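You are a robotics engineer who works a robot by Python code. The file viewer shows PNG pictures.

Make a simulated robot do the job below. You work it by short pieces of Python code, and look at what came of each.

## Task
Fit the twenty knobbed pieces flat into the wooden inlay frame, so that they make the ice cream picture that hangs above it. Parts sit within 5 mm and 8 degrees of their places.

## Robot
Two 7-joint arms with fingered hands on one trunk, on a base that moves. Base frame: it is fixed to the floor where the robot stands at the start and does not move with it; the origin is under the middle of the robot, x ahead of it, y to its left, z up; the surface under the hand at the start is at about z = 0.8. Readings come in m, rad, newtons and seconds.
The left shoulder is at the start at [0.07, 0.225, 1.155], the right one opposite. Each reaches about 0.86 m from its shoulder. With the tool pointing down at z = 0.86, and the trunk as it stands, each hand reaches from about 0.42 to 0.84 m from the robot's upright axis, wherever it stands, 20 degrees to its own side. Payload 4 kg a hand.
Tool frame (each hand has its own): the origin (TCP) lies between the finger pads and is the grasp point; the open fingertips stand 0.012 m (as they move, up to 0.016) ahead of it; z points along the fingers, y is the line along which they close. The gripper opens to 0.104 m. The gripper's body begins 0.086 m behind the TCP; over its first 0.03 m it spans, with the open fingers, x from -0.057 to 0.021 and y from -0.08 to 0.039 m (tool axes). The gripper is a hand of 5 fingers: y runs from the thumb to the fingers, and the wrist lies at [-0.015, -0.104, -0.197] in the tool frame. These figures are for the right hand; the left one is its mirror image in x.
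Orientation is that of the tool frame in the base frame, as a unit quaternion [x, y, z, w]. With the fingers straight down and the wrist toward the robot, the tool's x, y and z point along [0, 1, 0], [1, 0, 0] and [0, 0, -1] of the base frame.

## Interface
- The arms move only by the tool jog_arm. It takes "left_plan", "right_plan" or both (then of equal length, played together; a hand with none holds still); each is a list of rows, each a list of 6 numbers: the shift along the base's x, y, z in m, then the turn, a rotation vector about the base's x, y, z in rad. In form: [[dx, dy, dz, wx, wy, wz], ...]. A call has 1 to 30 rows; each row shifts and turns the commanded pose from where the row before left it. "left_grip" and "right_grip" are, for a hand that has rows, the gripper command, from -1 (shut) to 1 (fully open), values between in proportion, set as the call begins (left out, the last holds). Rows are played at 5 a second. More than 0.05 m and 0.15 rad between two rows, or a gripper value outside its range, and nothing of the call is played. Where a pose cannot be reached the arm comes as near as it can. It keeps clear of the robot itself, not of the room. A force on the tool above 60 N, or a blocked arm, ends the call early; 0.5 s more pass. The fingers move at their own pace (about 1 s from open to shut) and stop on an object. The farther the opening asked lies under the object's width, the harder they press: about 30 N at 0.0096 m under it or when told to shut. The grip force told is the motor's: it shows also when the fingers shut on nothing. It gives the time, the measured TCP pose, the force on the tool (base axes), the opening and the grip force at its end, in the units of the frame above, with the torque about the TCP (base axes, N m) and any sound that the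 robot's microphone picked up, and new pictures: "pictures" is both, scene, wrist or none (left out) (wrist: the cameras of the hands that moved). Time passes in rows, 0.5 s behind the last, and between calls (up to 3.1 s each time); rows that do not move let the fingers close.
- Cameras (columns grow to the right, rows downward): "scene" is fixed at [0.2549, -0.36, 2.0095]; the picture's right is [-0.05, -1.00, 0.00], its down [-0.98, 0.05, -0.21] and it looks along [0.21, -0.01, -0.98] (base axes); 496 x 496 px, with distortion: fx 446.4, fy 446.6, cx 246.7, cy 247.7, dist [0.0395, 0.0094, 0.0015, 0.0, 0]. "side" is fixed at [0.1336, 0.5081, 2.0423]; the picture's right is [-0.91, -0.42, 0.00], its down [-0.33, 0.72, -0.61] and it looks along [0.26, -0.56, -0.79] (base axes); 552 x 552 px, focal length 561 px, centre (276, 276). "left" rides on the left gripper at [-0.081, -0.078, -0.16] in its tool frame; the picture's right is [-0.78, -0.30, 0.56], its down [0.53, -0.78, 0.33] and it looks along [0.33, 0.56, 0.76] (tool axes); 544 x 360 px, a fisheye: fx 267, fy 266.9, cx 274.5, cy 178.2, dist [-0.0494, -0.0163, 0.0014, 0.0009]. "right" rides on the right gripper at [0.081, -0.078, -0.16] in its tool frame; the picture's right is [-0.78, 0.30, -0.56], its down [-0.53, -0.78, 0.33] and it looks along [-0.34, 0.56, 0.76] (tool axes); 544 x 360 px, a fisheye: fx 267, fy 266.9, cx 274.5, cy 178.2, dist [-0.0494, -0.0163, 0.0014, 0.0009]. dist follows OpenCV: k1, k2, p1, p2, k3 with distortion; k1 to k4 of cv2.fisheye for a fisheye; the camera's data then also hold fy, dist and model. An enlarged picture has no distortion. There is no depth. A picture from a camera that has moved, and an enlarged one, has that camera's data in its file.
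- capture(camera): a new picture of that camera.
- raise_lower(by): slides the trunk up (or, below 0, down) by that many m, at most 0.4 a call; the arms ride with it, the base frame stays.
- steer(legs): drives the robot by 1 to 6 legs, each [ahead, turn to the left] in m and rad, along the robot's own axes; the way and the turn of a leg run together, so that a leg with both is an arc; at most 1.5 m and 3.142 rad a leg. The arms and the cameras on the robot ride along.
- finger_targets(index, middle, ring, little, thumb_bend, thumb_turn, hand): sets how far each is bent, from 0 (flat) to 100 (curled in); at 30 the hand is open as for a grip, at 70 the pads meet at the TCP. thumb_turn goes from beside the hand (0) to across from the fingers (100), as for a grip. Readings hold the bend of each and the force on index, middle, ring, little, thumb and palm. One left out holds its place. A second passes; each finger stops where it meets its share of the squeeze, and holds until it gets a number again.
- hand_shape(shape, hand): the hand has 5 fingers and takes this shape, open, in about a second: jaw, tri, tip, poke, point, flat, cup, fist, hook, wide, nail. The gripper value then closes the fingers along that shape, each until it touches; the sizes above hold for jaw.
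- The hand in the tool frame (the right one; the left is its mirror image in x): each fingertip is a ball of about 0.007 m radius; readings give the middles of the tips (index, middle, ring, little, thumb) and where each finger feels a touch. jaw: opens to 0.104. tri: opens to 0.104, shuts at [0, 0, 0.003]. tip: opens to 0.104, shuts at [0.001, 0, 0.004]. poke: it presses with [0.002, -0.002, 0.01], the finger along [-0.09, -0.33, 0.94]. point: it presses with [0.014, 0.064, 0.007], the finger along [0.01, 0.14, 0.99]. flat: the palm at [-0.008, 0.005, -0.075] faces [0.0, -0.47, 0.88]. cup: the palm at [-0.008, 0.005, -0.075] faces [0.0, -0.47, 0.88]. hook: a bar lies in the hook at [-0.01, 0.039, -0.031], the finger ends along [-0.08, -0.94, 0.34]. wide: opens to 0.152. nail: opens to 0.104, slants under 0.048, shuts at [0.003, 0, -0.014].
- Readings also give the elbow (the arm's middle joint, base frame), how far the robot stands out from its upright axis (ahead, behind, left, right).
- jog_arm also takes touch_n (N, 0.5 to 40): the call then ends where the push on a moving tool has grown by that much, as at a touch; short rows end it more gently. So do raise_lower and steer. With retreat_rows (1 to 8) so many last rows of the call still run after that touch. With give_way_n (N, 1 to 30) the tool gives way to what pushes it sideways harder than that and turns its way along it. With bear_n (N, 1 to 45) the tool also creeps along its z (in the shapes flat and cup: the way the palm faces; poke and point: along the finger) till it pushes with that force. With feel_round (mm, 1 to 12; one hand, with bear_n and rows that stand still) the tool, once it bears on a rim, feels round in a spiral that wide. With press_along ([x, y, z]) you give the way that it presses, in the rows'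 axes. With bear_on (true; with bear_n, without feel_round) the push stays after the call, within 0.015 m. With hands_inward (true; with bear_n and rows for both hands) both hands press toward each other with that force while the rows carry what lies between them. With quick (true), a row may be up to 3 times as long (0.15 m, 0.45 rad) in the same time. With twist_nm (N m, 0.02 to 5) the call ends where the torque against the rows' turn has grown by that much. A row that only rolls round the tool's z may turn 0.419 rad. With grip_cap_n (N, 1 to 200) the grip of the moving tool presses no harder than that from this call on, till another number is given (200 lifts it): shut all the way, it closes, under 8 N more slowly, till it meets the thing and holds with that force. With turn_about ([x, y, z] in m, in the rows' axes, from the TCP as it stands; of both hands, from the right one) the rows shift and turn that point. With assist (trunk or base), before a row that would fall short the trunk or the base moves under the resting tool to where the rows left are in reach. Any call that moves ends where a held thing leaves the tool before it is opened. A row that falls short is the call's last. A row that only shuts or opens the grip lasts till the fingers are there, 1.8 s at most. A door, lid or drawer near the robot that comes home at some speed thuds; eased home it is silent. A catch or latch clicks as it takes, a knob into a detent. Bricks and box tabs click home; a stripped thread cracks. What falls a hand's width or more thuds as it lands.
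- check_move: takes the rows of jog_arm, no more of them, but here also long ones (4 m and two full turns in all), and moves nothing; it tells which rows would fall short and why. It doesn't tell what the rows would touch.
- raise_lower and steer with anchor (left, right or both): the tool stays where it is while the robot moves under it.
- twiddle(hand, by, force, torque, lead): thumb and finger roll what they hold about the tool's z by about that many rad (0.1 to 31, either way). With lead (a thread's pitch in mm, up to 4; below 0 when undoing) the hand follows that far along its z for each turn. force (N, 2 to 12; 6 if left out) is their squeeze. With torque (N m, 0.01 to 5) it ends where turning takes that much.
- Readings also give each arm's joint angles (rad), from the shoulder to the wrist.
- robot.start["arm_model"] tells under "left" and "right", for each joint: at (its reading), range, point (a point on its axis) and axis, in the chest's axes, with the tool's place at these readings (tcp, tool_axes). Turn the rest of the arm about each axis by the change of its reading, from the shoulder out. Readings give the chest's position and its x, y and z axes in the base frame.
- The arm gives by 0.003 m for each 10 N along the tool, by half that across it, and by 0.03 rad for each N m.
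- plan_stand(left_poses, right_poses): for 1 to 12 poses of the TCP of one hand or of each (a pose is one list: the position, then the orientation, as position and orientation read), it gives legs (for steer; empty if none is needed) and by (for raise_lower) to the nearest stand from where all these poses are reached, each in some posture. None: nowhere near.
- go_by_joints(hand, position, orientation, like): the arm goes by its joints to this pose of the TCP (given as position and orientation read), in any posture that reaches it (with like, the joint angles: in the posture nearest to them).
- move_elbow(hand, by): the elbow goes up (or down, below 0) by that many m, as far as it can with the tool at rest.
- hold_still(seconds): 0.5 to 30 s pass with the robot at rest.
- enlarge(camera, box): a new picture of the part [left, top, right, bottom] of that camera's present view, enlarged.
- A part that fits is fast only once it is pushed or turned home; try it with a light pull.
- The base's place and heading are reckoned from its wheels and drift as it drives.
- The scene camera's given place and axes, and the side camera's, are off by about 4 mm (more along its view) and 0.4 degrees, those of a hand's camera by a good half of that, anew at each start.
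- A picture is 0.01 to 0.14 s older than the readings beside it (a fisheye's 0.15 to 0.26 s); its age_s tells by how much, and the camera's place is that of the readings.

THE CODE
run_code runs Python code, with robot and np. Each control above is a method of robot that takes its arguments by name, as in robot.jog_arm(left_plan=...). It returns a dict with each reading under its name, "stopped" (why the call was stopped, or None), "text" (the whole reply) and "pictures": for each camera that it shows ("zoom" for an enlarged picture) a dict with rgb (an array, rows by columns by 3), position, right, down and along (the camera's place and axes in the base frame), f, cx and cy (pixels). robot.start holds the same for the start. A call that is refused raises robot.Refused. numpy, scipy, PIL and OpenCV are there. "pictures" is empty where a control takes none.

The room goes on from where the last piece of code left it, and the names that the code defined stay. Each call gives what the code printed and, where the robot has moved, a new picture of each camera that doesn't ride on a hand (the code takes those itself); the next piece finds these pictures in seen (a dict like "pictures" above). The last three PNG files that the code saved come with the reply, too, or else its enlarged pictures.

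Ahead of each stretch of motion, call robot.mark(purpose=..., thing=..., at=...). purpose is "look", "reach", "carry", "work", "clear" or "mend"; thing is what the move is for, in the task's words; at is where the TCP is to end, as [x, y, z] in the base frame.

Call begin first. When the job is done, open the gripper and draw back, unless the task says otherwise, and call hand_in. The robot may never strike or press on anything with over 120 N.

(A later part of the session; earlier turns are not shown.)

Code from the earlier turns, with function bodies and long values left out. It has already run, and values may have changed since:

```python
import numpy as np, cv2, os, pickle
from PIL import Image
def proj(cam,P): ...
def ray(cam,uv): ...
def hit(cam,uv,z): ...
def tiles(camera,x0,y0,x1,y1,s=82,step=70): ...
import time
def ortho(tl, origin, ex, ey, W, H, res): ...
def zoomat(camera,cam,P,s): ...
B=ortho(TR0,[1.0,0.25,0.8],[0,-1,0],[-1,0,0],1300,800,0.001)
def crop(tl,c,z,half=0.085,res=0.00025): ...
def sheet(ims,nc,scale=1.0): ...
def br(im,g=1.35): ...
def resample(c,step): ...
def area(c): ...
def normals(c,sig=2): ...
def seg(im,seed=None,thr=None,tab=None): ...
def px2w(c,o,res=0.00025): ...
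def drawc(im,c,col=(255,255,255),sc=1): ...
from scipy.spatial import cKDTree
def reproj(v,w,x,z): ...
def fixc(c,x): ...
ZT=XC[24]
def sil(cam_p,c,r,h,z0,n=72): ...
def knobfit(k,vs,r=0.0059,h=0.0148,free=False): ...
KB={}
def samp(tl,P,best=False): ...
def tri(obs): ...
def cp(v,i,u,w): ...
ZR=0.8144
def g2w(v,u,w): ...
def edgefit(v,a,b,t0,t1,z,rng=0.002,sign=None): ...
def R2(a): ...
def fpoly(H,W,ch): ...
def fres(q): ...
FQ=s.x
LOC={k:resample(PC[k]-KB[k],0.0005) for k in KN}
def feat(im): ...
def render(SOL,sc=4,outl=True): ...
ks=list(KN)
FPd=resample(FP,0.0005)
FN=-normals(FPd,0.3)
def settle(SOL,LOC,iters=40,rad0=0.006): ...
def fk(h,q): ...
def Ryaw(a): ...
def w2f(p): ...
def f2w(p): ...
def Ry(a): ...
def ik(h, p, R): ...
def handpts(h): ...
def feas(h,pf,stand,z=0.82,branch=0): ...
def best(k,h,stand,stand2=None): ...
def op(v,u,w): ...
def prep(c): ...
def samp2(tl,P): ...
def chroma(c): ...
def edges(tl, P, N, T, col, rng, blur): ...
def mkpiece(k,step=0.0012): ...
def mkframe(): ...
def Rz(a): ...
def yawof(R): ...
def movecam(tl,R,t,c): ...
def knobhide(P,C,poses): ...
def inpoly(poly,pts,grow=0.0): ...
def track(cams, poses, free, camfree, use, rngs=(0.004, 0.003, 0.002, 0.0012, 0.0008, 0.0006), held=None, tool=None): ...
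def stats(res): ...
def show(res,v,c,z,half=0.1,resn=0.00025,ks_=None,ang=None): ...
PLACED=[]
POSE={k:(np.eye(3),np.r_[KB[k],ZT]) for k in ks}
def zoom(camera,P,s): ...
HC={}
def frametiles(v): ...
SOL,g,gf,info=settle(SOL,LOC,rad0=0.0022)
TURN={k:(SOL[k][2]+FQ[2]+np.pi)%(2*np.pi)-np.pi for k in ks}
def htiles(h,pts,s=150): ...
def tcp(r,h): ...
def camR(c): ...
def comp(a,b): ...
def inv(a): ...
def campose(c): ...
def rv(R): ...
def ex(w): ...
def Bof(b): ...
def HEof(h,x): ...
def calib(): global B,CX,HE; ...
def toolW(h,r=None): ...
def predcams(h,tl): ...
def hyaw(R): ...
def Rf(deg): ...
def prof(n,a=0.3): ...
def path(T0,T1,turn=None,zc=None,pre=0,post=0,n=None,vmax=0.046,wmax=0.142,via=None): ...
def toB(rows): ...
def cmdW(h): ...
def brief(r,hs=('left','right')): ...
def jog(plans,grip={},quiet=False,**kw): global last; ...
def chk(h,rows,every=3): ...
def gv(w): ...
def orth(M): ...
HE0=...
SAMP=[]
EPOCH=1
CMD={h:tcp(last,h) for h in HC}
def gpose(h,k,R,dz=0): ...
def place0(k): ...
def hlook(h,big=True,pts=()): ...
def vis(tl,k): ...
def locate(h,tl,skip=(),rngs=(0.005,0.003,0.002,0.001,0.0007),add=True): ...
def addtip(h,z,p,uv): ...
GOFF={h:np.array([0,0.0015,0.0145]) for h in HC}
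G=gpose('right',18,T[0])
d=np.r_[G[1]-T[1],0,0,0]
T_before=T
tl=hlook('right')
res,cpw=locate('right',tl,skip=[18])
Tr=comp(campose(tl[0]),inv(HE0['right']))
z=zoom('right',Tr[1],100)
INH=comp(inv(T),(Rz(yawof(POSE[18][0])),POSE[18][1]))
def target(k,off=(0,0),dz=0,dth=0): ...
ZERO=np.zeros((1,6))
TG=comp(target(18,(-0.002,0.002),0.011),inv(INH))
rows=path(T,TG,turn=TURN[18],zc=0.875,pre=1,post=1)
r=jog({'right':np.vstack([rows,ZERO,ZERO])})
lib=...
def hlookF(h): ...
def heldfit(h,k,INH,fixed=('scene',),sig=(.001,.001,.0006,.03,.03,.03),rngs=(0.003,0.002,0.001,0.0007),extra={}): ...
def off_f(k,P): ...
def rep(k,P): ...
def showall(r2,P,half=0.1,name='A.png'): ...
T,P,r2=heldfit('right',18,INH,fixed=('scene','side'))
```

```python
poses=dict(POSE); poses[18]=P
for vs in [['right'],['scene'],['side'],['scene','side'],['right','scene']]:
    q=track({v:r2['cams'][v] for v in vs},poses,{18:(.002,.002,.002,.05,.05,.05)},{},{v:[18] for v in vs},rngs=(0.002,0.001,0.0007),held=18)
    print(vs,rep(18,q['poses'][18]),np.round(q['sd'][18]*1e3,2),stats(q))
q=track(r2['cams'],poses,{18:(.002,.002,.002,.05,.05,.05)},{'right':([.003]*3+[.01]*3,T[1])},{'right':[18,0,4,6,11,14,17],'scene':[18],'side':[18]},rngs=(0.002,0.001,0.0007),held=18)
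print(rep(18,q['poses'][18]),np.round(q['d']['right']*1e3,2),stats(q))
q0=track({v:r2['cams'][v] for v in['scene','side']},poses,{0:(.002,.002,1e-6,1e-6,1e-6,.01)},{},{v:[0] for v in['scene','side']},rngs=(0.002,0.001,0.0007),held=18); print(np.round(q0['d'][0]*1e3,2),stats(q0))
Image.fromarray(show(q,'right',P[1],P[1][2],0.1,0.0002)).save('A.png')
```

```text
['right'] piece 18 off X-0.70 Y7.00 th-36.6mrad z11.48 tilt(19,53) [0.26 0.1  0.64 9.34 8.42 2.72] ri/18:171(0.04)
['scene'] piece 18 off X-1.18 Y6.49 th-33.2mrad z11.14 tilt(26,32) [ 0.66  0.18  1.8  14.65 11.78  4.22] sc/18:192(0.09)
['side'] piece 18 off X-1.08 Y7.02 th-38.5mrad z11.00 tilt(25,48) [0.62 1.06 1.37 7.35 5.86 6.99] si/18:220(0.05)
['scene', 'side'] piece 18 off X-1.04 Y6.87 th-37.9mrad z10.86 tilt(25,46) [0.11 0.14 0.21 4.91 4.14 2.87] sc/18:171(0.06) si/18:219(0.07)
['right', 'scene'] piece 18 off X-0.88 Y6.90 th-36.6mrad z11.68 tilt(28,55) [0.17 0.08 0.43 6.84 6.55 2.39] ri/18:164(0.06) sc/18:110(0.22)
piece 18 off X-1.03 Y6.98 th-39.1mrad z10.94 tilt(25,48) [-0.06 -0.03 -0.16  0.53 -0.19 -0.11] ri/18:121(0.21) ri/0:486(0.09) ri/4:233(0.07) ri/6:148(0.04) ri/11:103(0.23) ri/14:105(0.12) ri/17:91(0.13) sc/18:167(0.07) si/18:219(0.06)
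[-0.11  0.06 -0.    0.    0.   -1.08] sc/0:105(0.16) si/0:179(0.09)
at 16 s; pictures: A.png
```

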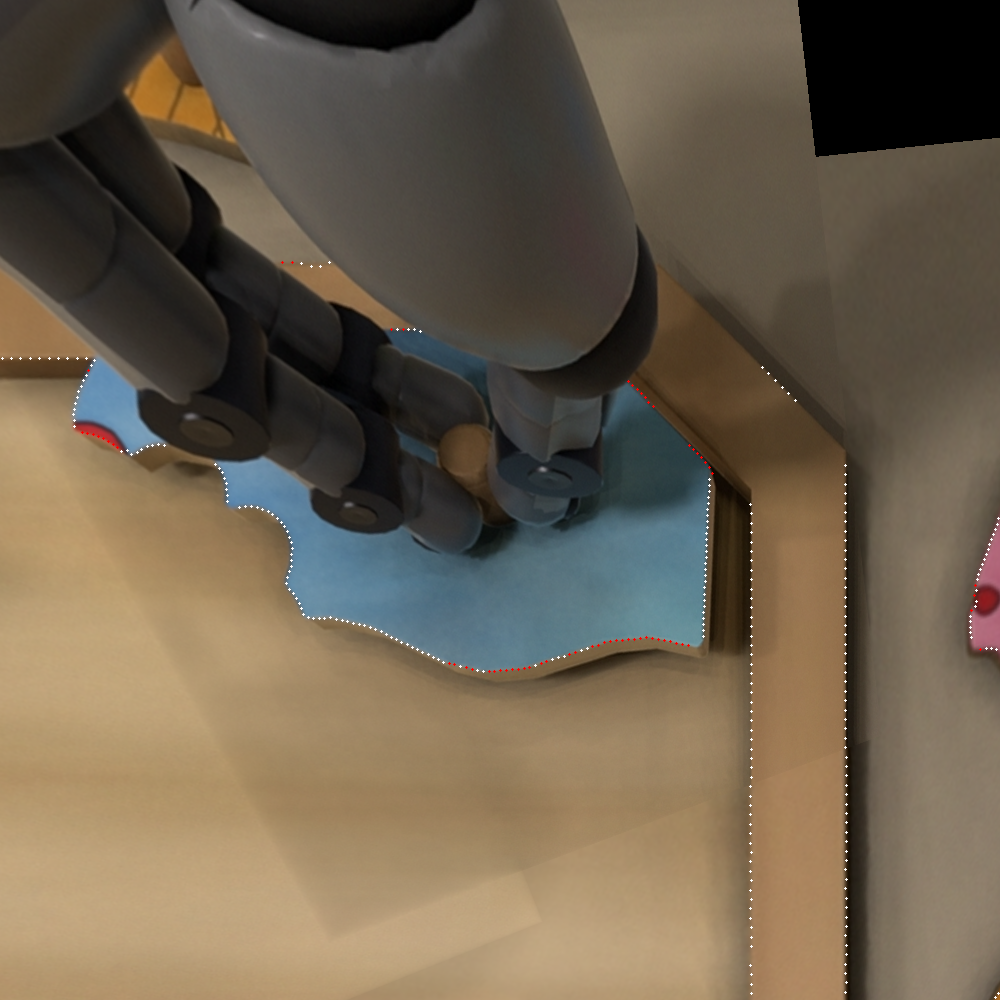

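```python
def delta(T,P,Pt):
    Tt=comp(comp(Pt,inv(P)),T); return np.r_[Tt[1]-T[1],rv(Tt[0]@T[0].T)],Tt
INH=comp(inv(T),P)
d,Tt=delta(T,P,target(18,(-0.0015,0.0015),-0.001)); print(np.round(d*1e3,1))
lat=d*[1,1,0,1,1,1]; dn=d*[0,0,1,0,0,0]
robot.mark(purpose='carry',thing='blue top right piece',at=Tt[1].round(3).tolist())
r=jog({'right':np.array([lat*0.6,lat*0.4+dn*0.15,dn*0.3,dn*0.25,dn*0.2,dn*0.1,dn*0,dn*0])},touch_n=3)
if r['stopped']: last=robot.hold_still(seconds=0.5); brief(last,['right'])
T,P,r2=heldfit('right',18,INH,fixed=('scene','side')); print(rep(18,P)); print('tool err',np.round((T[1]-Tt[1])*1e3,2),np.round(rv(T[0]@Tt[0].T)*1e3,1))
showall(r2,P,0.12)
```

```text
[ -2.9  -5.4 -11.9  34.7 -38.3  37.4]
 r t17.6 f[ 0.1133 -0.0792] z0.8292 yaw82.3 | vs cmd [0.6 0.5 0.1] [ 1. -3.  1.] | F[0.0, -0.3, 0.4] w0.0042 g9.4 | q[ 0.98  0.49 -0.86  1.14  1.52 -1.29 -1.06] elb[-0.18 -0.31  1.  ]
  > right joints allow a turn about the tool's z of: [3.665, -0.873]
 loc [ 1.1  2.5  0.1  0.8 -1.7 -0.1] sd [0.06 0.08 0.11 0.58 0.57 0.29] ri/4:230(0.07) ri/10:12(0.02) ri/11:112(0.09) ri/14:123(0.11) ri/17:99(0.07) ri/0:347(0.08)
 held [  0.02  -0.17   0.77 -11.67   0.96   0.54] sd [0.09 0.06 0.15 3.62 3.61 2.02] ri/18:173(0.10) sc/18:201(0.13) si/18:224(0.08)
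piece 18 off X-2.04 Y0.77 th3.2mrad z-0.12 tilt(-5,10)
tool err [-0.81 -0.33  0.11] [ 0.7 -2.1  2.7]
at 18 s; pictures: scene, side, A.png
```

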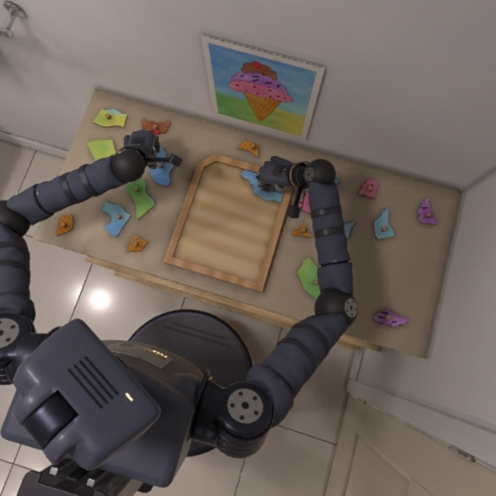

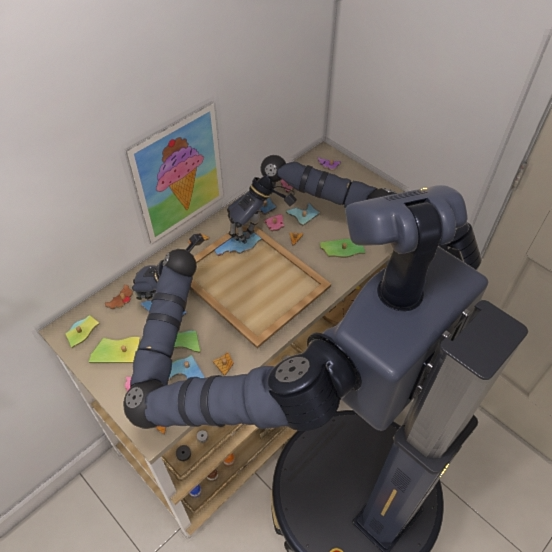

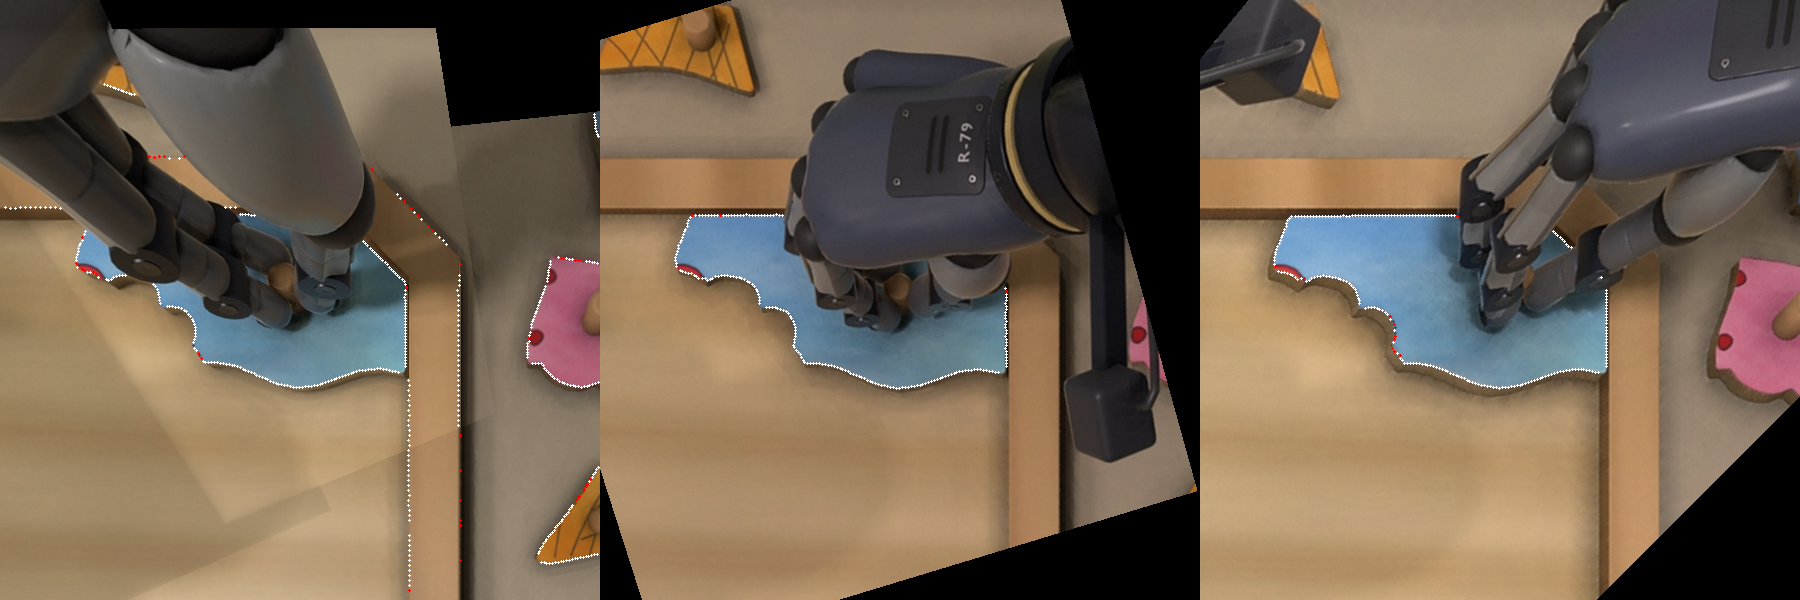

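```python
INH=comp(inv(T),P)
d=np.r_[R2(FQ[2])@[0.0031,-0.0017],0,0,0,-0.003]
robot.mark(purpose='work',thing='blue top right piece',at=(T[1]+d[:3]).round(3).tolist())
r=jog({'right':np.array([d*0.6,d*0.4,d*0,d*0])}); T0=T
T,P,r2=heldfit('right',18,INH,fixed=('scene','side')); print(rep(18,P)); print('tool moved',np.round(w2f(T[1])*1e3-w2f(T0[1])*1e3,2),np.round(rv(T[0]@T0[0].T)*1e3,1))
robot.mark(purpose='clear',thing='blue top right piece',at=(T[1]+[0,0,0.03]).round(3).tolist())
r=jog({'right':np.zeros((2,6))},{'right':gv(0.026)}); print(r['right_fingertips'],r['right_finger forces'])
INH=comp(inv(T),P)
T,P,r2=heldfit('right',18,INH,fixed=('scene','side')); print(rep(18,P))
showall(r2,P,0.12)
```

```text
r t18.5 f[ 0.1149 -0.0808] z0.8279 yaw82.4 | vs cmd [-0.8  1.1 -1.2] [ 1. -3.  6.] | F[-1.1, 0.3, -0.5] w0.0042 g10.2 | q[ 0.99  0.48 -0.86  1.12  1.52 -1.29 -1.07] elb[-0.18 -0.31  1.  ]
  > right joints allow a turn about the tool's z of: [3.665, -0.873]
 loc [ 0.1  1.8 -0.3  0.1 -1.   0.9] sd [0.06 0.07 0.11 0.57 0.56 0.27] ri/4:232(0.07) ri/10:15(0.05) ri/11:109(0.08) ri/14:119(0.11) ri/17:98(0.08) ri/0:354(0.07)
 held [ 1.300e-01 -1.400e-01  1.000e-02  1.479e+01  1.640e+00  1.360e+00] sd [0.08 0.07 0.14 3.43 3.39 1.67] ri/18:164(0.09) sc/18:197(0.05) si/18:224(0.07)
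piece 18 off X0.34 Y-0.35 th5.2mrad z-0.92 tilt(2,-3)
tool moved [ 2.22 -1.04] [ 0.1 -0.   0.7]
 r t20.2 f[ 0.115 -0.081] z0.8279 yaw82.3 | vs cmd [-0.7  0.9 -1.2] [ 1. -3.  4.] | F[0.1, 0.1, -0.5] w0.0280 g0.0 | q[ 0.99  0.48 -0.86  1.12  1.52 -1.29 -1.07] elb[-0.18 -0.31  1.  ]
  > right joints allow a turn about the tool's z of: [3.665, -0.873]
[[0.0084, 0.0202, 0.0041], [-0.0091, 0.0201, 0.004], [-0.0253, -0.007, -0.0567], [-0.0359, -0.0088, -0.0623], [0.0004, -0.0208, 0.0027]] [0.0, 0.0, 0.0, 0.0, 0.1, 0.0]
 loc [ 0.4  1.7 -0.2  0.5 -1.1  0.9] sd [0.06 0.08 0.12 0.61 0.57 0.28] ri/4:232(0.07) ri/10:8(0.05) ri/11:101(0.10) ri/14:116(0.11) ri/17:99(0.07) ri/0:361(0.07)
 held [-0.33  0.2  -0.28 -6.6  -4.83 -2.61] sd [0.09 0.07 0.13 3.26 3.45 1.96] ri/18:150(0.08) sc/18:169(0.16) si/18:224(0.04)
piece 18 off X0.43 Y-0.45 th2.1mrad z-1.09 tilt(-5,1)
at 20 s; pictures: scene, side, A.png
```

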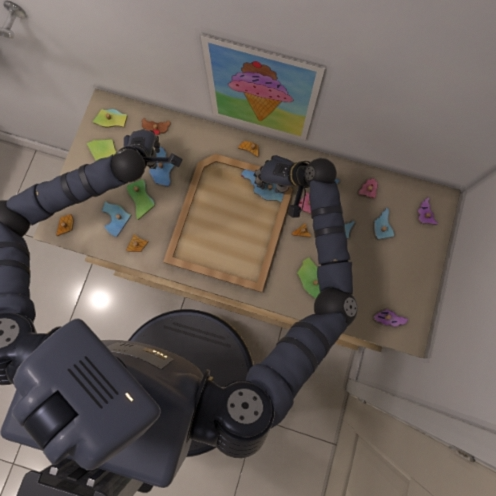

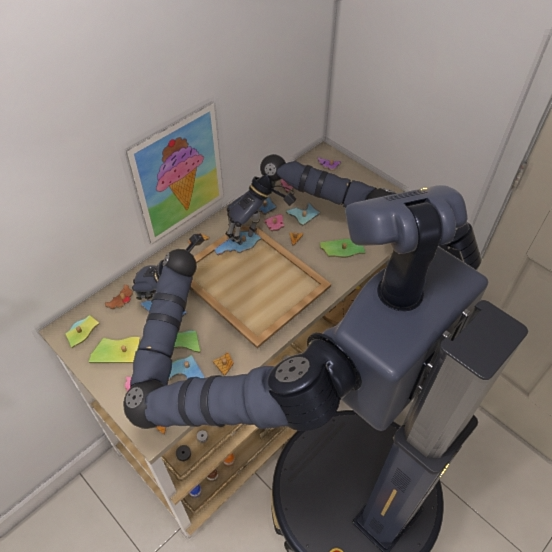

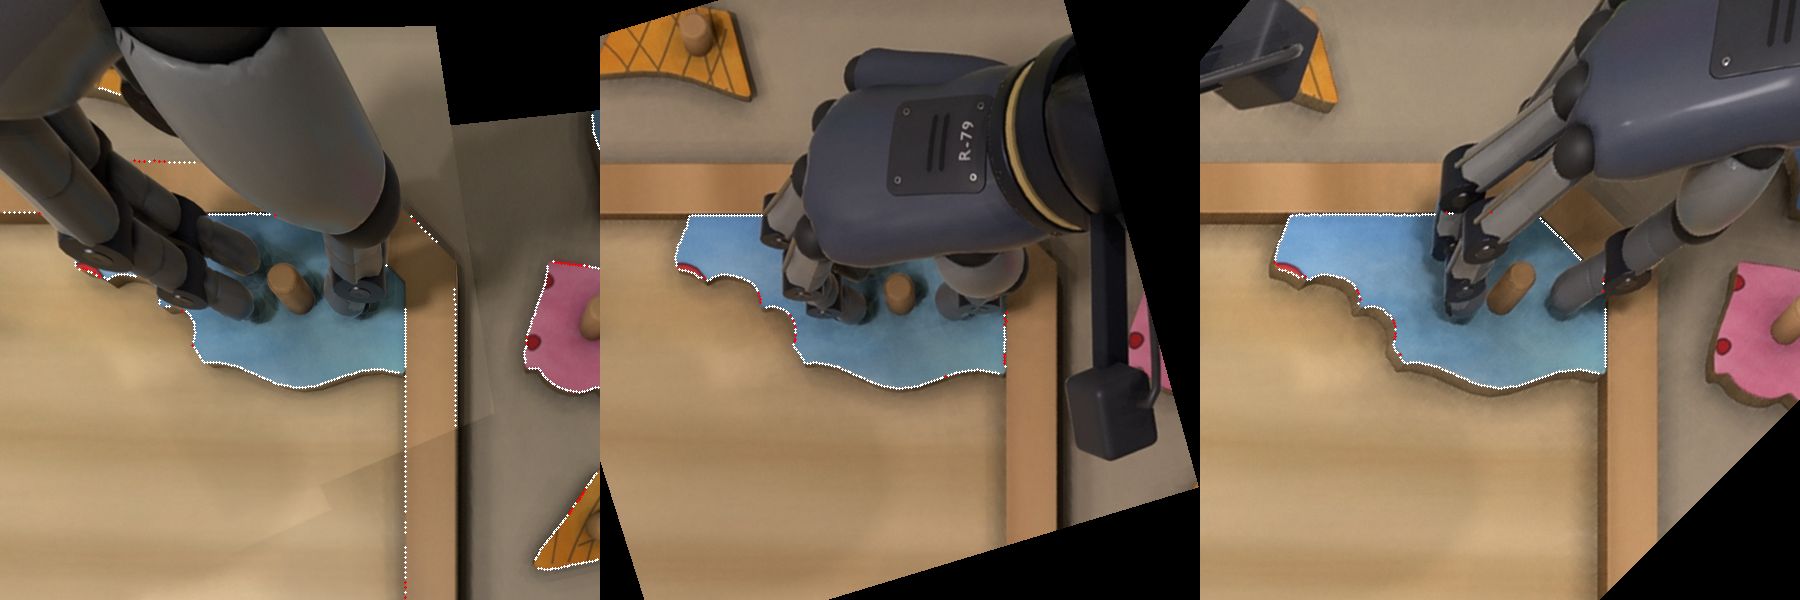

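```python
ZP=0.8134; POSE[18]=(Rz(yawof(P[0])),np.r_[P[1][:2],ZP]); PLACED.append(18)
lib=r'''
from scipy.optimize import linprog
from scipy import sparse
def target(k,off=(0,0),dz=0,dth=0): return Rz(SOL[k][2]+FQ[2]+dth),np.r_[f2w(SOL[k][:2]+off),ZP+dz]
def tgt(k,o,dz=0): return target(k,o[:2],dz,o[2])
LN={k:normals(LOC[k],1.5) for k in ks}
def shape(k,o):
    if k==0: return FPd,FN,np.zeros(2)
    R=R2(SOL[k][2]+o[2]); c=SOL[k][:2]+o[:2]; return LOC[k]@R.T+c,LN[k]@R.T,c
def contacts(a,oa,b,ob,rad=0.004,sub=3):
    A,NA,ca=shape(a,oa); Bq,NB,cb=shape(b,ob); out=[]
    if b and np.linalg.norm(ca-cb)>0.19: return None
    for (U,NU),(V,NV),sg in[((A,NA),(Bq,NB),1),((Bq,NB),(A,NA),-1)]:
        if b==0 and sg<0: continue
        U=U[::sub]; d,j=cKDTree(V).query(U,distance_upper_bound=rad); ok=np.isfinite(d)
        if not ok.any(): continue
        u=U[ok]; j=j[ok]; e=u-V[j]; n=NV[j].copy(); gap=(e*n).sum(1); far=(d[ok]>0.0007)&(gap>0); n[far]=e[far]/d[ok][far,None]; gap=(e*n).sum(1)
        s=(NU[::sub][ok]*n).sum(1)<-0.3; u,n,gap=u[s],n[s]*sg,gap[s]
        cr=lambda r:r[:,0]*n[:,1]-r[:,1]*n[:,0]
        out.append(np.c_[gap,n,cr(u-ca),-n,-cr(u-cb)])
    out=np.vstack(out) if out else []
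    return out if len(out) else None
def clear(k,o,others=None):
    out={}
    for j in [0]+(PLACED if others is None else others):
        if j==k: continue
        c=contacts(k,o,j,off_f(j,POSE[j]) if j else None,0.006,1)
        if c is not None: out[j]=round(c[:,0].min()*1e3,2)
    return out
def plan_layout(order,cap=0.002,gmin=0.00012,lim=0.0024,iters=7,movable=False):
    n=len(order); F={k:np.zeros(3) for k in order}; D={k:np.zeros(3) for k in order}; fixed={j:off_f(j,POSE[j]) for j in PLACED if j not in order}; fixed[0]=None
    S=np.array([1e-3,1e-3,1e-3/0.04]); nv=13*n+1
    for it in range(iters):
        tr=[1.2,1.0,0.8,0.6,0.4,0.2,0.1][min(it,6)]; R_=[];b_=[]
        def add(c,ia,ib,ic,g):
            M=np.zeros((len(c),nv)); M[:,ia:ia+3]=-c[:,1:4]*S*1e3
            if ib is not None: M[:,ib:ib+3]=-c[:,4:7]*S*1e3
            if ic is not None: M[:,ic]=1
            else: M[:,-1]=-1
            R_.append(sparse.csr_matrix(M)); b_.append((c[:,0]-g)*1e3)
        for i,k in enumerate(order):
            for j in list(fixed)+order[:i]:
                ob=fixed[j] if j in fixed else F[j]; ib=None if j in fixed else 3*order.index(j)
                c=contacts(k,F[k],j,ob,0.003)
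                if c is not None: add(c,3*i,ib,None,gmin)
                c=contacts(k,D[k],j,ob,0.0045)
                if c is not None: add(c,3*n+3*i,ib,6*n+i,0)
        M=np.zeros((12*n,nv)); bb=np.zeros(12*n)
        for i,k in enumerate(order):
            for a in range(3):
                for s_,sg in enumerate((1,-1)):
                    r_=12*i+4*a+s_; M[r_,3*i+a]=sg; M[r_,7*n+3*i+a]=-1; bb[r_]=-sg*F[k][a]/S[a]
                    r_+=2; M[r_,3*n+3*i+a]=sg; M[r_,3*i+a]=-sg; M[r_,10*n+3*i+a]=-1; bb[r_]=-sg*(D[k][a]-F[k][a])/S[a]
        R_.append(sparse.csr_matrix(M)); b_.append(bb)
        cost=np.r_[np.zeros(6*n),-np.ones(n),np.tile([.03,.03,.3],n),np.tile([.05,.05,.4],n),100]
        bd=[(max(-tr,-lim*1e3-F[k][a]/S[a]),min(tr,lim*1e3-F[k][a]/S[a])) for k in order for a in range(3)]+[(-tr*1.5,tr*1.5)]*(3*n)+[(-1,cap*1e3)]*n+[(0,None)]*(6*n+1)
        s=linprog(cost,A_ub=sparse.vstack(R_),b_ub=np.concatenate(b_),bounds=bd,method='highs'); x=s.x
        for i,k in enumerate(order): F[k]=F[k]+x[3*i:3*i+3]*S; D[k]=D[k]+x[3*n+3*i:3*n+3*i+3]*S
    return F,D,{k:x[6*n+i] for i,k in enumerate(order)},x[-1]
def prplan(F,D,C,sl,n=99):
    for k in list(F)[:n]: print(' %d final %s drop %s clear %.2f'%(k,np.round(F[k]*1e3,1),np.round(D[k]*1e3,1),C[k]))
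    print(' clearances',{k:round(float(c),1) for k,c in C.items()},'slack %.2f'%sl)
'''
open('lib5.py','w').write(lib); exec(lib)
t0=time.time()
for order in ([4,19,3,16,11,6,1,15,7,17,2,10,20,13,9,8,5,12,14],[4,2,16,11,13,20,19,3,17,6,1,10,15,7,12,5,9,8,14],[4,2,16,13,11,20,15,12,7,5,14,19,3,17,6,1,10,9,8]):
    out=plan_layout(order); prplan(*out,n=99 if order[1]==19 else 0); print(time.time()-t0)
```

```text
4 final [0.3 0.2 0.5] drop [-0.3 -0.3  0.5] clear 0.73
 19 final [-0.3  0.3  0. ] drop [ 1.6 -1.6  0. ] clear 2.00
 3 final [-0.3  0.1  0.2] drop [0.3 0.3 0.2] clear 0.72
 16 final [ 0.8 -0.3  0. ] drop [-1.5  1.6  0. ] clear 2.00
 11 final [1.1 0.4 0. ] drop [-1.5 -1.5  0. ] clear 2.00
 6 final [-1.1  0.1 -0.3] drop [ 1.2 -1.6 -0.3] clear 2.00
 1 final [-1.  -0.1  0. ] drop [1.2 1.5 0. ] clear 2.00
 15 final [-0.3 -0.3  0. ] drop [0.  0.9 0. ] clear 1.37
 7 final [-0.7  0.3 -1.4] drop [ 0.  -1.  -1.4] clear 1.46
 17 final [0.2 0.  0. ] drop [2.5 0.  0. ] clear 2.00
 2 final [ 1.   0.2 -2.5] drop [ 0.2  0.1 -2.5] clear 0.91
 10 final [-0.5  0.   0. ] drop [2. 0. 0.] clear 2.00
 20 final [0.9 1.3 0.4] drop [-0.7 -1.   0.4] clear 2.00
 13 final [1.7 0.5 0. ] drop [-0.5  0.6  0. ] clear 1.83
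 9 final [-0.4  1.3  0. ] drop [ 0.6 -0.4  0. ] clear 2.00
 8 final [-0.2  0.4  0. ] drop [0.4 0.2 0. ] clear 1.69
 5 final [-0.3  0.9  0. ] drop [-0.3 -0.4  0. ] clear 1.14
 12 final [ 0. -1.  0.] drop [0.4 2.6 0. ] clear 1.54
 14 final [ 0.5 -0.1  0. ] drop [ 0.5 -0.1  0. ] clear 1.56
 clearances {4: 0.7, 19: 2.0, 3: 0.7, 16: 2.0, 11: 2.0, 6: 2.0, 1: 2.0, 15: 1.4, 7: 1.5, 17: 2.0, 2: 0.9, 10: 2.0, 20: 2.0, 13: 1.8, 9: 2.0, 8: 1.7, 5: 1.1, 12: 1.5, 14: 1.6} slack 0.00
3.907597064971924
 clearances {4: 0.7, 2: 1.3, 16: 2.0, 11: 1.8, 13: 2.0, 20: 0.7, 19: 2.0, 3: 0.7, 17: 2.0, 6: 1.1, 1: 2.0, 10: 2.0, 15: 1.1, 7: 1.5, 12: 1.4, 5: 1.2, 9: 2.0, 8: 1.4, 14: 1.7} slack 0.00
6.473157644271851
 clearances {4: 0.7, 2: 1.3, 16: 2.0, 13: 2.0, 11: 1.5, 20: 0.6, 15: 1.1, 12: 1.3, 7: 2.0, 5: 1.3, 14: 2.0, 19: 2.0, 3: 0.7, 17: 2.0, 6: 1.1, 1: 1.0, 10: 2.0, 9: 2.0, 8: 1.5} slack 0.00
8.994843244552612
at 20 s; pictures: none, as the robot has not moved
```

```python
print('in hand',np.round(INH[1]*1e3,1),np.round(INH[0][:,2]*1e3))
lib=r'''
NAME={1:'yellow-green upper right grass piece',2:'brown scoop piece with the cherry',3:'yellow-green bottom right piece',4:'blue top left piece',5:'pink left scoop piece',6:'green upper left grass piece',7:'light blue left sky piece',8:'upper right cone piece',9:'upper left cone piece',10:'middle cone piece',11:'blue left sky piece',12:'pink right scoop piece',13:'purple right scoop piece',14:'pink middle scoop piece',15:'teal right sky piece',16:'light blue right sky piece',17:'cone tip piece',18:'blue top right piece',19:'green bottom left piece',20:'purple left scoop piece'}
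def Rg(h,deg,tilt=None): return Rf(deg)@ex([TILT[h] if tilt is None else tilt,0,0])
def mark(p,k,T): robot.mark(purpose=p,thing=NAME[k],at=(inv(B)[0]@T[1]+inv(B)[1]).round(3).tolist())
def cur(h):
    # best guess of the commanded pose in the world: the command if it agrees with the reading
    return cmdW(h)
def record(h,T):
    DATA.append(dict(h=h,T=T,cmd=CMD[h],q=np.array(last[h+'_joint angles']),rd=tcp(last,h),rows=LASTROWS.get(h),F=last[h+'_force'],e=EPOCH,chest=(np.array(last['chest axes']).T,np.array(last['chest position']))))
    TNOW[h]=T
def mv(plans,grip={},**kw):
    global last
    for h in plans: LASTROWS[h]=np.array(plans[h])
    r=jog(plans,grip,**kw)
    if r['stopped']: last=robot.hold_still(seconds=0.5); brief(last,list(plans))
    return r
def turn_to(h,deg,frm=None):
    a=np.degrees(hyaw((frm or cmdW(h))[0])); lo=-135 if h=='right' else -225; a=(a-lo)%360+lo
    return np.radians(deg-a)
def reach_rows(h,k,deg,zc=0.868,dz=0,R=None,n=None,pre=1,via=None):
    G=gpose(h,k,Rg(h,deg) if R is None else R,dz); T0=cmdW(h); T0=(T0[0],T0[1]+BIAS[h])
    return path(T0,G,turn=turn_to(h,deg),zc=zc,pre=pre if T0[1][2]<0.845 else 0,post=2 if dz<0.02 else 0,n=n,via=via),G
def precheck(h,k,deg,rows,turn=None,G=None):
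    G=G or gpose(h,k,Rg(h,deg)); turn=TURN[k] if turn is None else np.radians(turn)
    TG=comp(target(k,dz=0.012),inv(comp(inv(G),POSE[k])))
    print('check',k,chk(h,np.vstack([rows,path(G,TG,turn=turn,zc=0.875,pre=1,post=1)])))
def atknob(h,k):
    tl=hlook(h); res,cpw=locate(h,tl); T=comp(cpw,inv(HE[h])); record(h,T)
    print(' knob in tool',np.round(T[0].T@(POSE[k][1]-T[1])*1e3,1)); return T
def grasp(h,k,T,cap=10):
    G=gpose(h,k,T[0]); d=G[1]-T[1]
    if np.linalg.norm(d[:2])<0.0012: d[:2]=0
    if abs(d[2])<0.0012: d[2]=0
    rows=[np.r_[d*0.85,0,0,0]] if d.any() else []
    r=mv({h:np.array(rows+[np.zeros(6)]*(6 if rows else 1))},{h:-1},grip_cap_n=cap); print(' fingers',r[h+'_finger forces'])
    tl=hlook(h); res,cpw=locate(h,tl,skip=[k]); T=comp(cpw,inv(HE[h])); record(h,T)
    r2=track(res['cams'],POSE,{k:[.003,.003,.0003,.015,.015,.06]},{},{h:[k]},rngs=(0.004,0.003,0.002,0.001,0.0007)); P=r2['poses'][k]
    print(' piece moved',np.round(r2['d'][k]*1e3,1),stats(r2),'in tool',np.round(T[0].T@(P[1]-T[1])*1e3,1))
    HOLD.update(h=h,k=k,T=T,P=P,INH=comp(inv(T),P),r2=r2); calib()
def look(fixed=('scene','side'),**kw):
    h,k=HOLD['h'],HOLD['k']; T,P,r2=heldfit(h,k,HOLD['INH'],fixed=fixed,**kw); record(h,T)
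    if 'Tt' in HOLD: Tt=HOLD.pop('Tt'); print(' tool err',np.round(Rz(-FQ[2])@(T[1]-Tt[1])*1e3,2),np.round(Rz(-FQ[2])@rv(T[0]@Tt[0].T)*1e3,1))
    HOLD.update(T=T,P=P,INH=comp(inv(T),P),r2=r2); print(rep(k,P),'clear',clear(k,off_f(k,P))); showall(r2,P,0.1)
def carry(o,turn=None,dz=0.012,zc=0.875,via=None,go=True):
    h,k=HOLD['h'],HOLD['k']; T=HOLD['T']; TG=comp(tgt(k,o,dz),inv(HOLD['INH']))
    rows=path(T,TG,turn=TURN[k] if turn is None else np.radians(turn),zc=zc,pre=1,post=2,via=via); c=chk(h,rows); print(len(rows),c)
    if not c.startswith('every') or not go: return False
    mark('carry',k,TG); r=mv({h:np.vstack([rows,ZERO])}); HOLD['Tt']=TG; print(' fingers',r[h+'_finger forces']); return True
def lower(o,dz=-0.0003,then=None,touch=4):
    h,k=HOLD['h'],HOLD['k']; d,Tt=delta(HOLD['T'],HOLD['P'],tgt(k,o,dz)); lat=d*[1,1,0,1,1,1]; dn=d*[0,0,1,0,0,0]
    rows=[lat*0.7+dn*0.05,lat*0.3+dn*0.2,dn*0.35,dn*0.27,dn*0.13]
    if then is not None:
        d2,Tt=delta(Tt,tgt(k,o,dz),tgt(k,then,dz)); rows+=[d2*0.5,d2*0.5]
    mark('carry',k,Tt); HOLD['Tt']=Tt; return mv({h:np.array(rows+[ZERO[0]])},touch_n=touch)
def slide(o,dz=-0.0002,gain=1.0,level=False,purpose='work'):
    h,k=HOLD['h'],HOLD['k']; P=HOLD['P']; P=P if level else (Rz(yawof(P[0])),P[1]); d,Tt=delta(HOLD['T'],P,tgt(k,o,dz)); d=d*gain
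    mark(purpose,k,Tt); HOLD['Tt']=Tt; return mv({h:np.array([d*0.6,d*0.4,d*0])})
def release(w=0.026):
    h,k=HOLD['h'],HOLD['k']; T=HOLD['T']; mark('clear',k,T)
    mv({h:np.zeros((1,6))},{h:gv(w)},quiet=True); P=HOLD['P']; POSE[k]=(Rz(yawof(P[0])),np.r_[P[1][:2],ZP])
    if k not in PLACED: PLACED.append(k)
    calib()
def survey(js=None,vs=('scene','side'),img=True):
    js=js or PLACED; cams={}
    for v in vs:
        quad=[(a,b) for a in(-0.085,0.085) for b in(-0.07,0.07) if any(((abs(shape(j,np.zeros(3))[0]-[a,b])<[0.085,0.07]).all(1)).any() for j in js)]
        cams[v]=[zoom(v,np.r_[f2w(np.array(p)),ZR],82 if v=='scene' else 92) for p in quad]
    r=track(cams,POSE,{j:[.001,.001,.0005,.01,.01,.02] for j in js},{},{v:js for v in vs},rngs=(0.0015,0.001,0.0006))
    for j in js:
        P=r['poses'][j]; sd=r['sd'][j]; ok=max(sd[:2])<0.00025 and sd[5]<0.006; ch=off_f(j,P)-off_f(j,POSE[j])
        print(' ',rep(j,P),'chg',np.round(ch*1e3,1),'sd',np.round(sd[[0,1,2,5]]*1e3,2),'' if ok else 'UNSEEN')
        if ok: POSE[j]=(Rz(yawof(P[0])),np.r_[P[1][:2],ZP])
    if img: Image.fromarray(np.hstack([show(r,v,FQ[:2],ZP,0.18,0.00045) for v in vs])).save('B.png')
    return r
'''
open('lib6.py','w').write(lib); exec(lib)
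TILT={'left':-0.05,'right':-0.05}; DATA=[]; LASTROWS={}; TNOW={}; HOLD={}; BIAS={h:np.zeros(3) for h in HC}
GOFF={h:np.array([0,-0.0015,0.0145]) for h in HC}
calib(); record('right',T)
rows,G=reach_rows('right',16,10); precheck('right',16,10,rows); print(np.round(rows,3))
```

```text
in hand [ 0.4 -0.4 13.8] [ -24.   47. -999.]
check 16 every row is in reach
[[ 0.     0.     0.013  0.     0.     0.   ]
 [-0.004 -0.01   0.021  0.     0.001 -0.042]
 [-0.012 -0.026  0.004  0.001  0.001 -0.11 ]
 [-0.014 -0.033  0.     0.002  0.002 -0.136]
 [-0.014 -0.033  0.     0.002  0.001 -0.136]
 [-0.014 -0.033  0.     0.002  0.001 -0.136]
 [-0.014 -0.033  0.     0.002  0.001 -0.136]
 [-0.014 -0.033  0.     0.002  0.    -0.136]
 [-0.014 -0.033  0.     0.002  0.    -0.136]
 [-0.014 -0.033  0.     0.002 -0.    -0.136]
 [-0.012 -0.026 -0.003  0.002 -0.    -0.11 ]
 [-0.004 -0.01  -0.016  0.001 -0.    -0.042]
 [ 0.     0.    -0.02   0.     0.     0.   ]
 [ 0.     0.    -0.01   0.     0.     0.   ]]
at 20 s; pictures: scene, side
```

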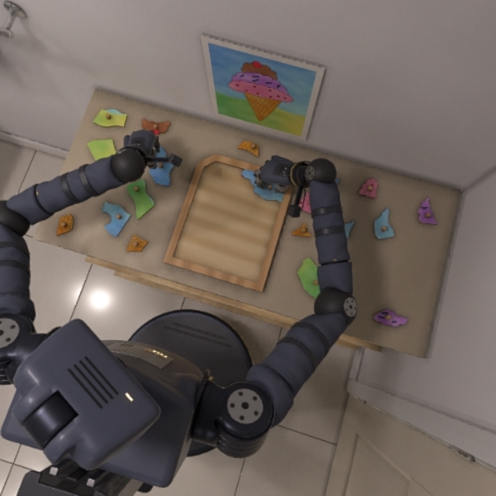

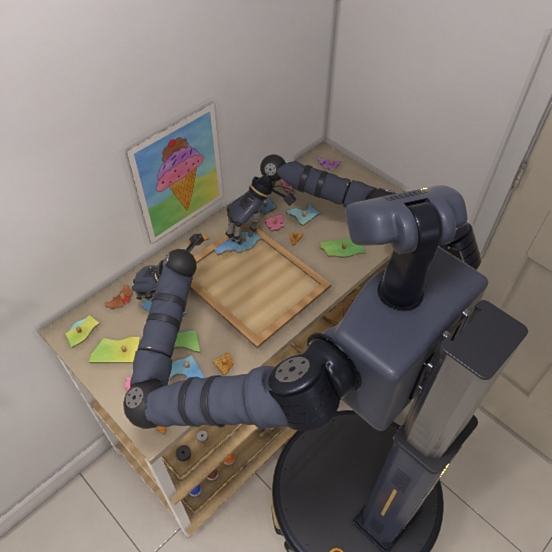

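```python
src=open('lib2.py').read().replace("up=f(i/(pre+1.5)) if pre","up=f(i/(pre+1.15)) if pre"); open('lib2.py','w').write(src); exec(src)
rows,G=reach_rows('right',16,10); mark('reach',16,G)
r=mv({'right':np.vstack([rows,ZERO])},{'right':gv(0.028)})
T=atknob('right',16); survey()
```

```text
r t23.5 f[ 0.0953 -0.4083] z0.8197 yaw10.0 | vs cmd [ 1.7  1.4 -0.2] [-0.  0.  1.] | F[-1.0, 0.0, 0.2] w0.0295 g0.0 | q[ 0.64  1.1  -0.66  1.37  1.25 -0.83 -0.09] elb[-0.33 -0.46  1.03]
  > right joints allow a turn about the tool's z of: [2.618, -1.222]
 loc [-0.3 -1.7  1.5 -2.5  0.2  0.6] sd [0.1  0.07 0.17 0.99 1.1  0.56] ri/11:160(0.13) ri/12:123(0.14) ri/14:93(0.23) ri/15:242(0.08) ri/16:91(0.05) ri/17:58(0.08) ri/0:49(0.08)
 knob in tool [-0.6 -3.4 14.6]
  piece 18 off X0.08 Y-0.29 th-0.7mrad z-0.79 tilt(1,-0) chg [-0.3  0.2 -2.7] sd [0.09 0.1  0.16 2.23]
at 24 s; pictures: scene, side, B.png
```

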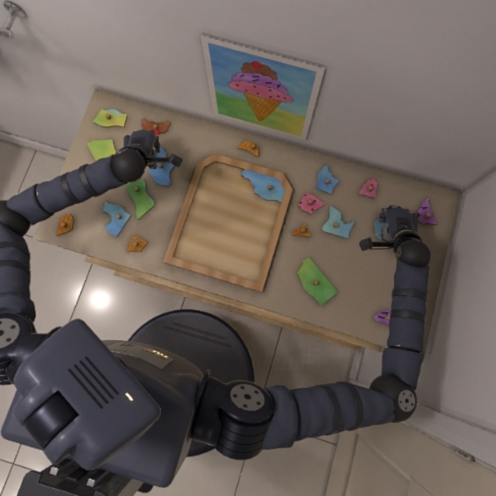

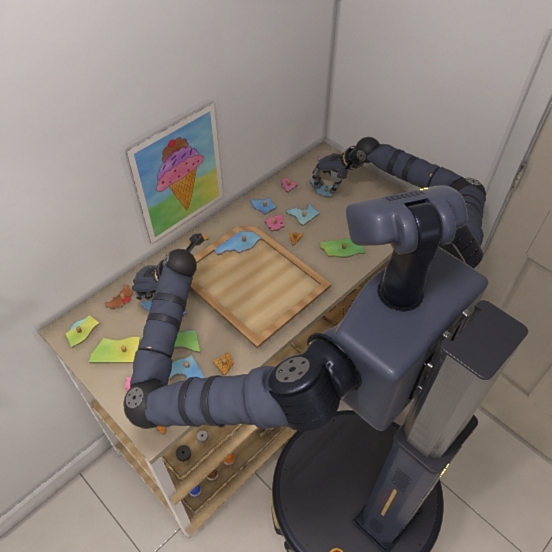

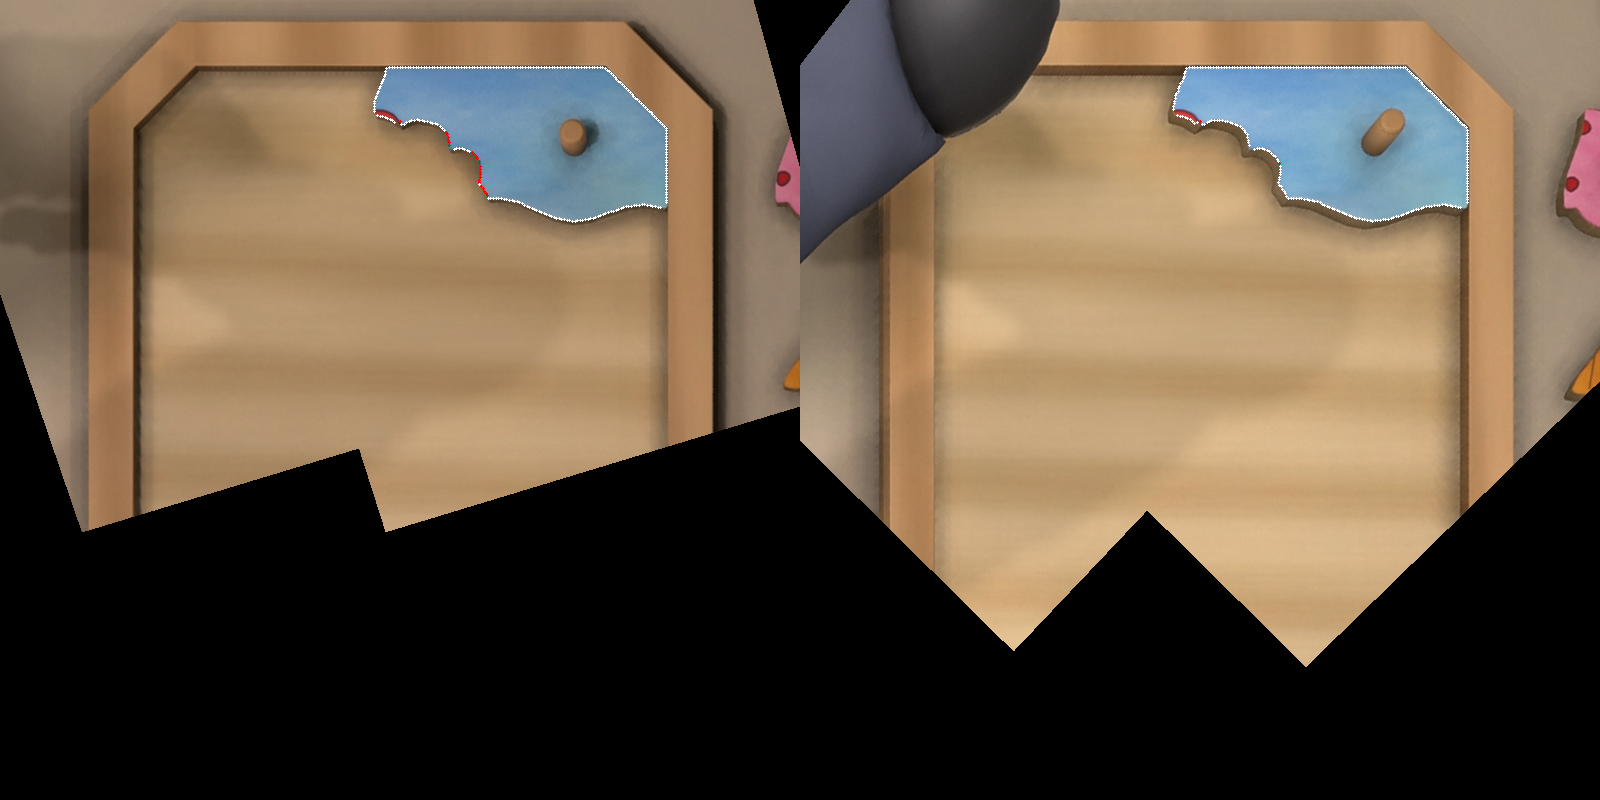

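```python
ORDER=[16,19,6,4,3,1,11,15,7,17,2,10,20,13,9,8,5,12,14]
def replan(n=1):
    global F_,D_,C_
    F_,D_,C_,sl=plan_layout([k for k in ORDER if k not in PLACED]); prplan(F_,D_,C_,sl,n)
replan()
grasp('right',16,T)
if carry(D_[16]): look()
```

```text
16 final [ 0.8 -0.3  0. ] drop [-1.8  1.6  0. ] clear 2.00
 clearances {16: 2.0, 19: 2.0, 6: 2.0, 4: 0.7, 3: 0.7, 1: 2.0, 11: 2.0, 15: 1.4, 7: 1.5, 17: 2.0, 2: 0.9, 10: 2.0, 20: 2.0, 13: 1.7, 9: 2.0, 8: 1.7, 5: 1.1, 12: 1.5, 14: 1.6} slack 0.00
 r t25.4 f[ 0.0928 -0.4096] z0.8188 yaw10.0 | vs cmd [ 0.5  1.3 -1.1] [-0.  0.  1.] | F[0.0, -0.2, -1.0] w0.0045 g6.7 | q[ 0.63  1.1  -0.66  1.37  1.26 -0.83 -0.09] elb[-0.33 -0.46  1.04]
  > right joints allow a turn about the tool's z of: [2.793, -1.222]
 fingers [4.2, 2.3, 0.1, 0.0, 5.2, 0.0]
 loc [-1.2 -0.4 -1.8  0.1  0.8 -0.5] sd [0.11 0.09 0.26 1.04 1.53 0.66] ri/11:171(0.12) ri/12:115(0.11) ri/14:89(0.23) ri/15:243(0.07) ri/17:60(0.08) ri/0:48(0.07)
 piece moved [  0.2   1.3  -0.   -2.5   4.6 -33.3] ri/16:93(0.03) in tool [ 1.4 -1.3 13. ]
13 every row is in reach
 r t28.4 f[ 0.0572 -0.0975] z0.8391 yaw74.1 | vs cmd [-2.  -1.2 -1.2] [ 1.  3. -1.] | F[0.3, -0.6, -0.7] w0.0025 g7.3 | q[ 0.85  0.68 -0.83  1.49  1.48 -1.22 -0.76] elb[-0.22 -0.36  0.99]
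  > right joints allow a turn about the tool's z of: [3.491, -2.269]
 fingers [6.0, 3.4, 0.0, 0.0, 5.6, 0.0]
 loc [-0.3  0.8  2.3 -0.   0.   2.4] sd [0.09 0.1  0.07 0.55 0.82 0.44] ri/14:95(0.17) ri/15:152(0.07) ri/17:77(0.09) ri/18:1(0.49) ri/0:386(0.16)
 held [-1.000e-02  8.500e-01 -2.500e-01 -3.839e+01  3.848e+01  7.092e+01] sd [ 0.2   0.11  0.42 14.01 13.7   4.15] ri/16:46(0.30) sc/16:116(0.07) si/16:53(0.32)
 tool err [-2.49 -1.25  2.7 ] [ 0.4  2.2 -1.8]
piece 16 off X-4.59 Y1.11 th68.9mrad z13.45 tilt(25,49) clear {0: np.float64(0.35), 18: np.float64(4.13)}
at 28 s; pictures: scene, side, A.png
```

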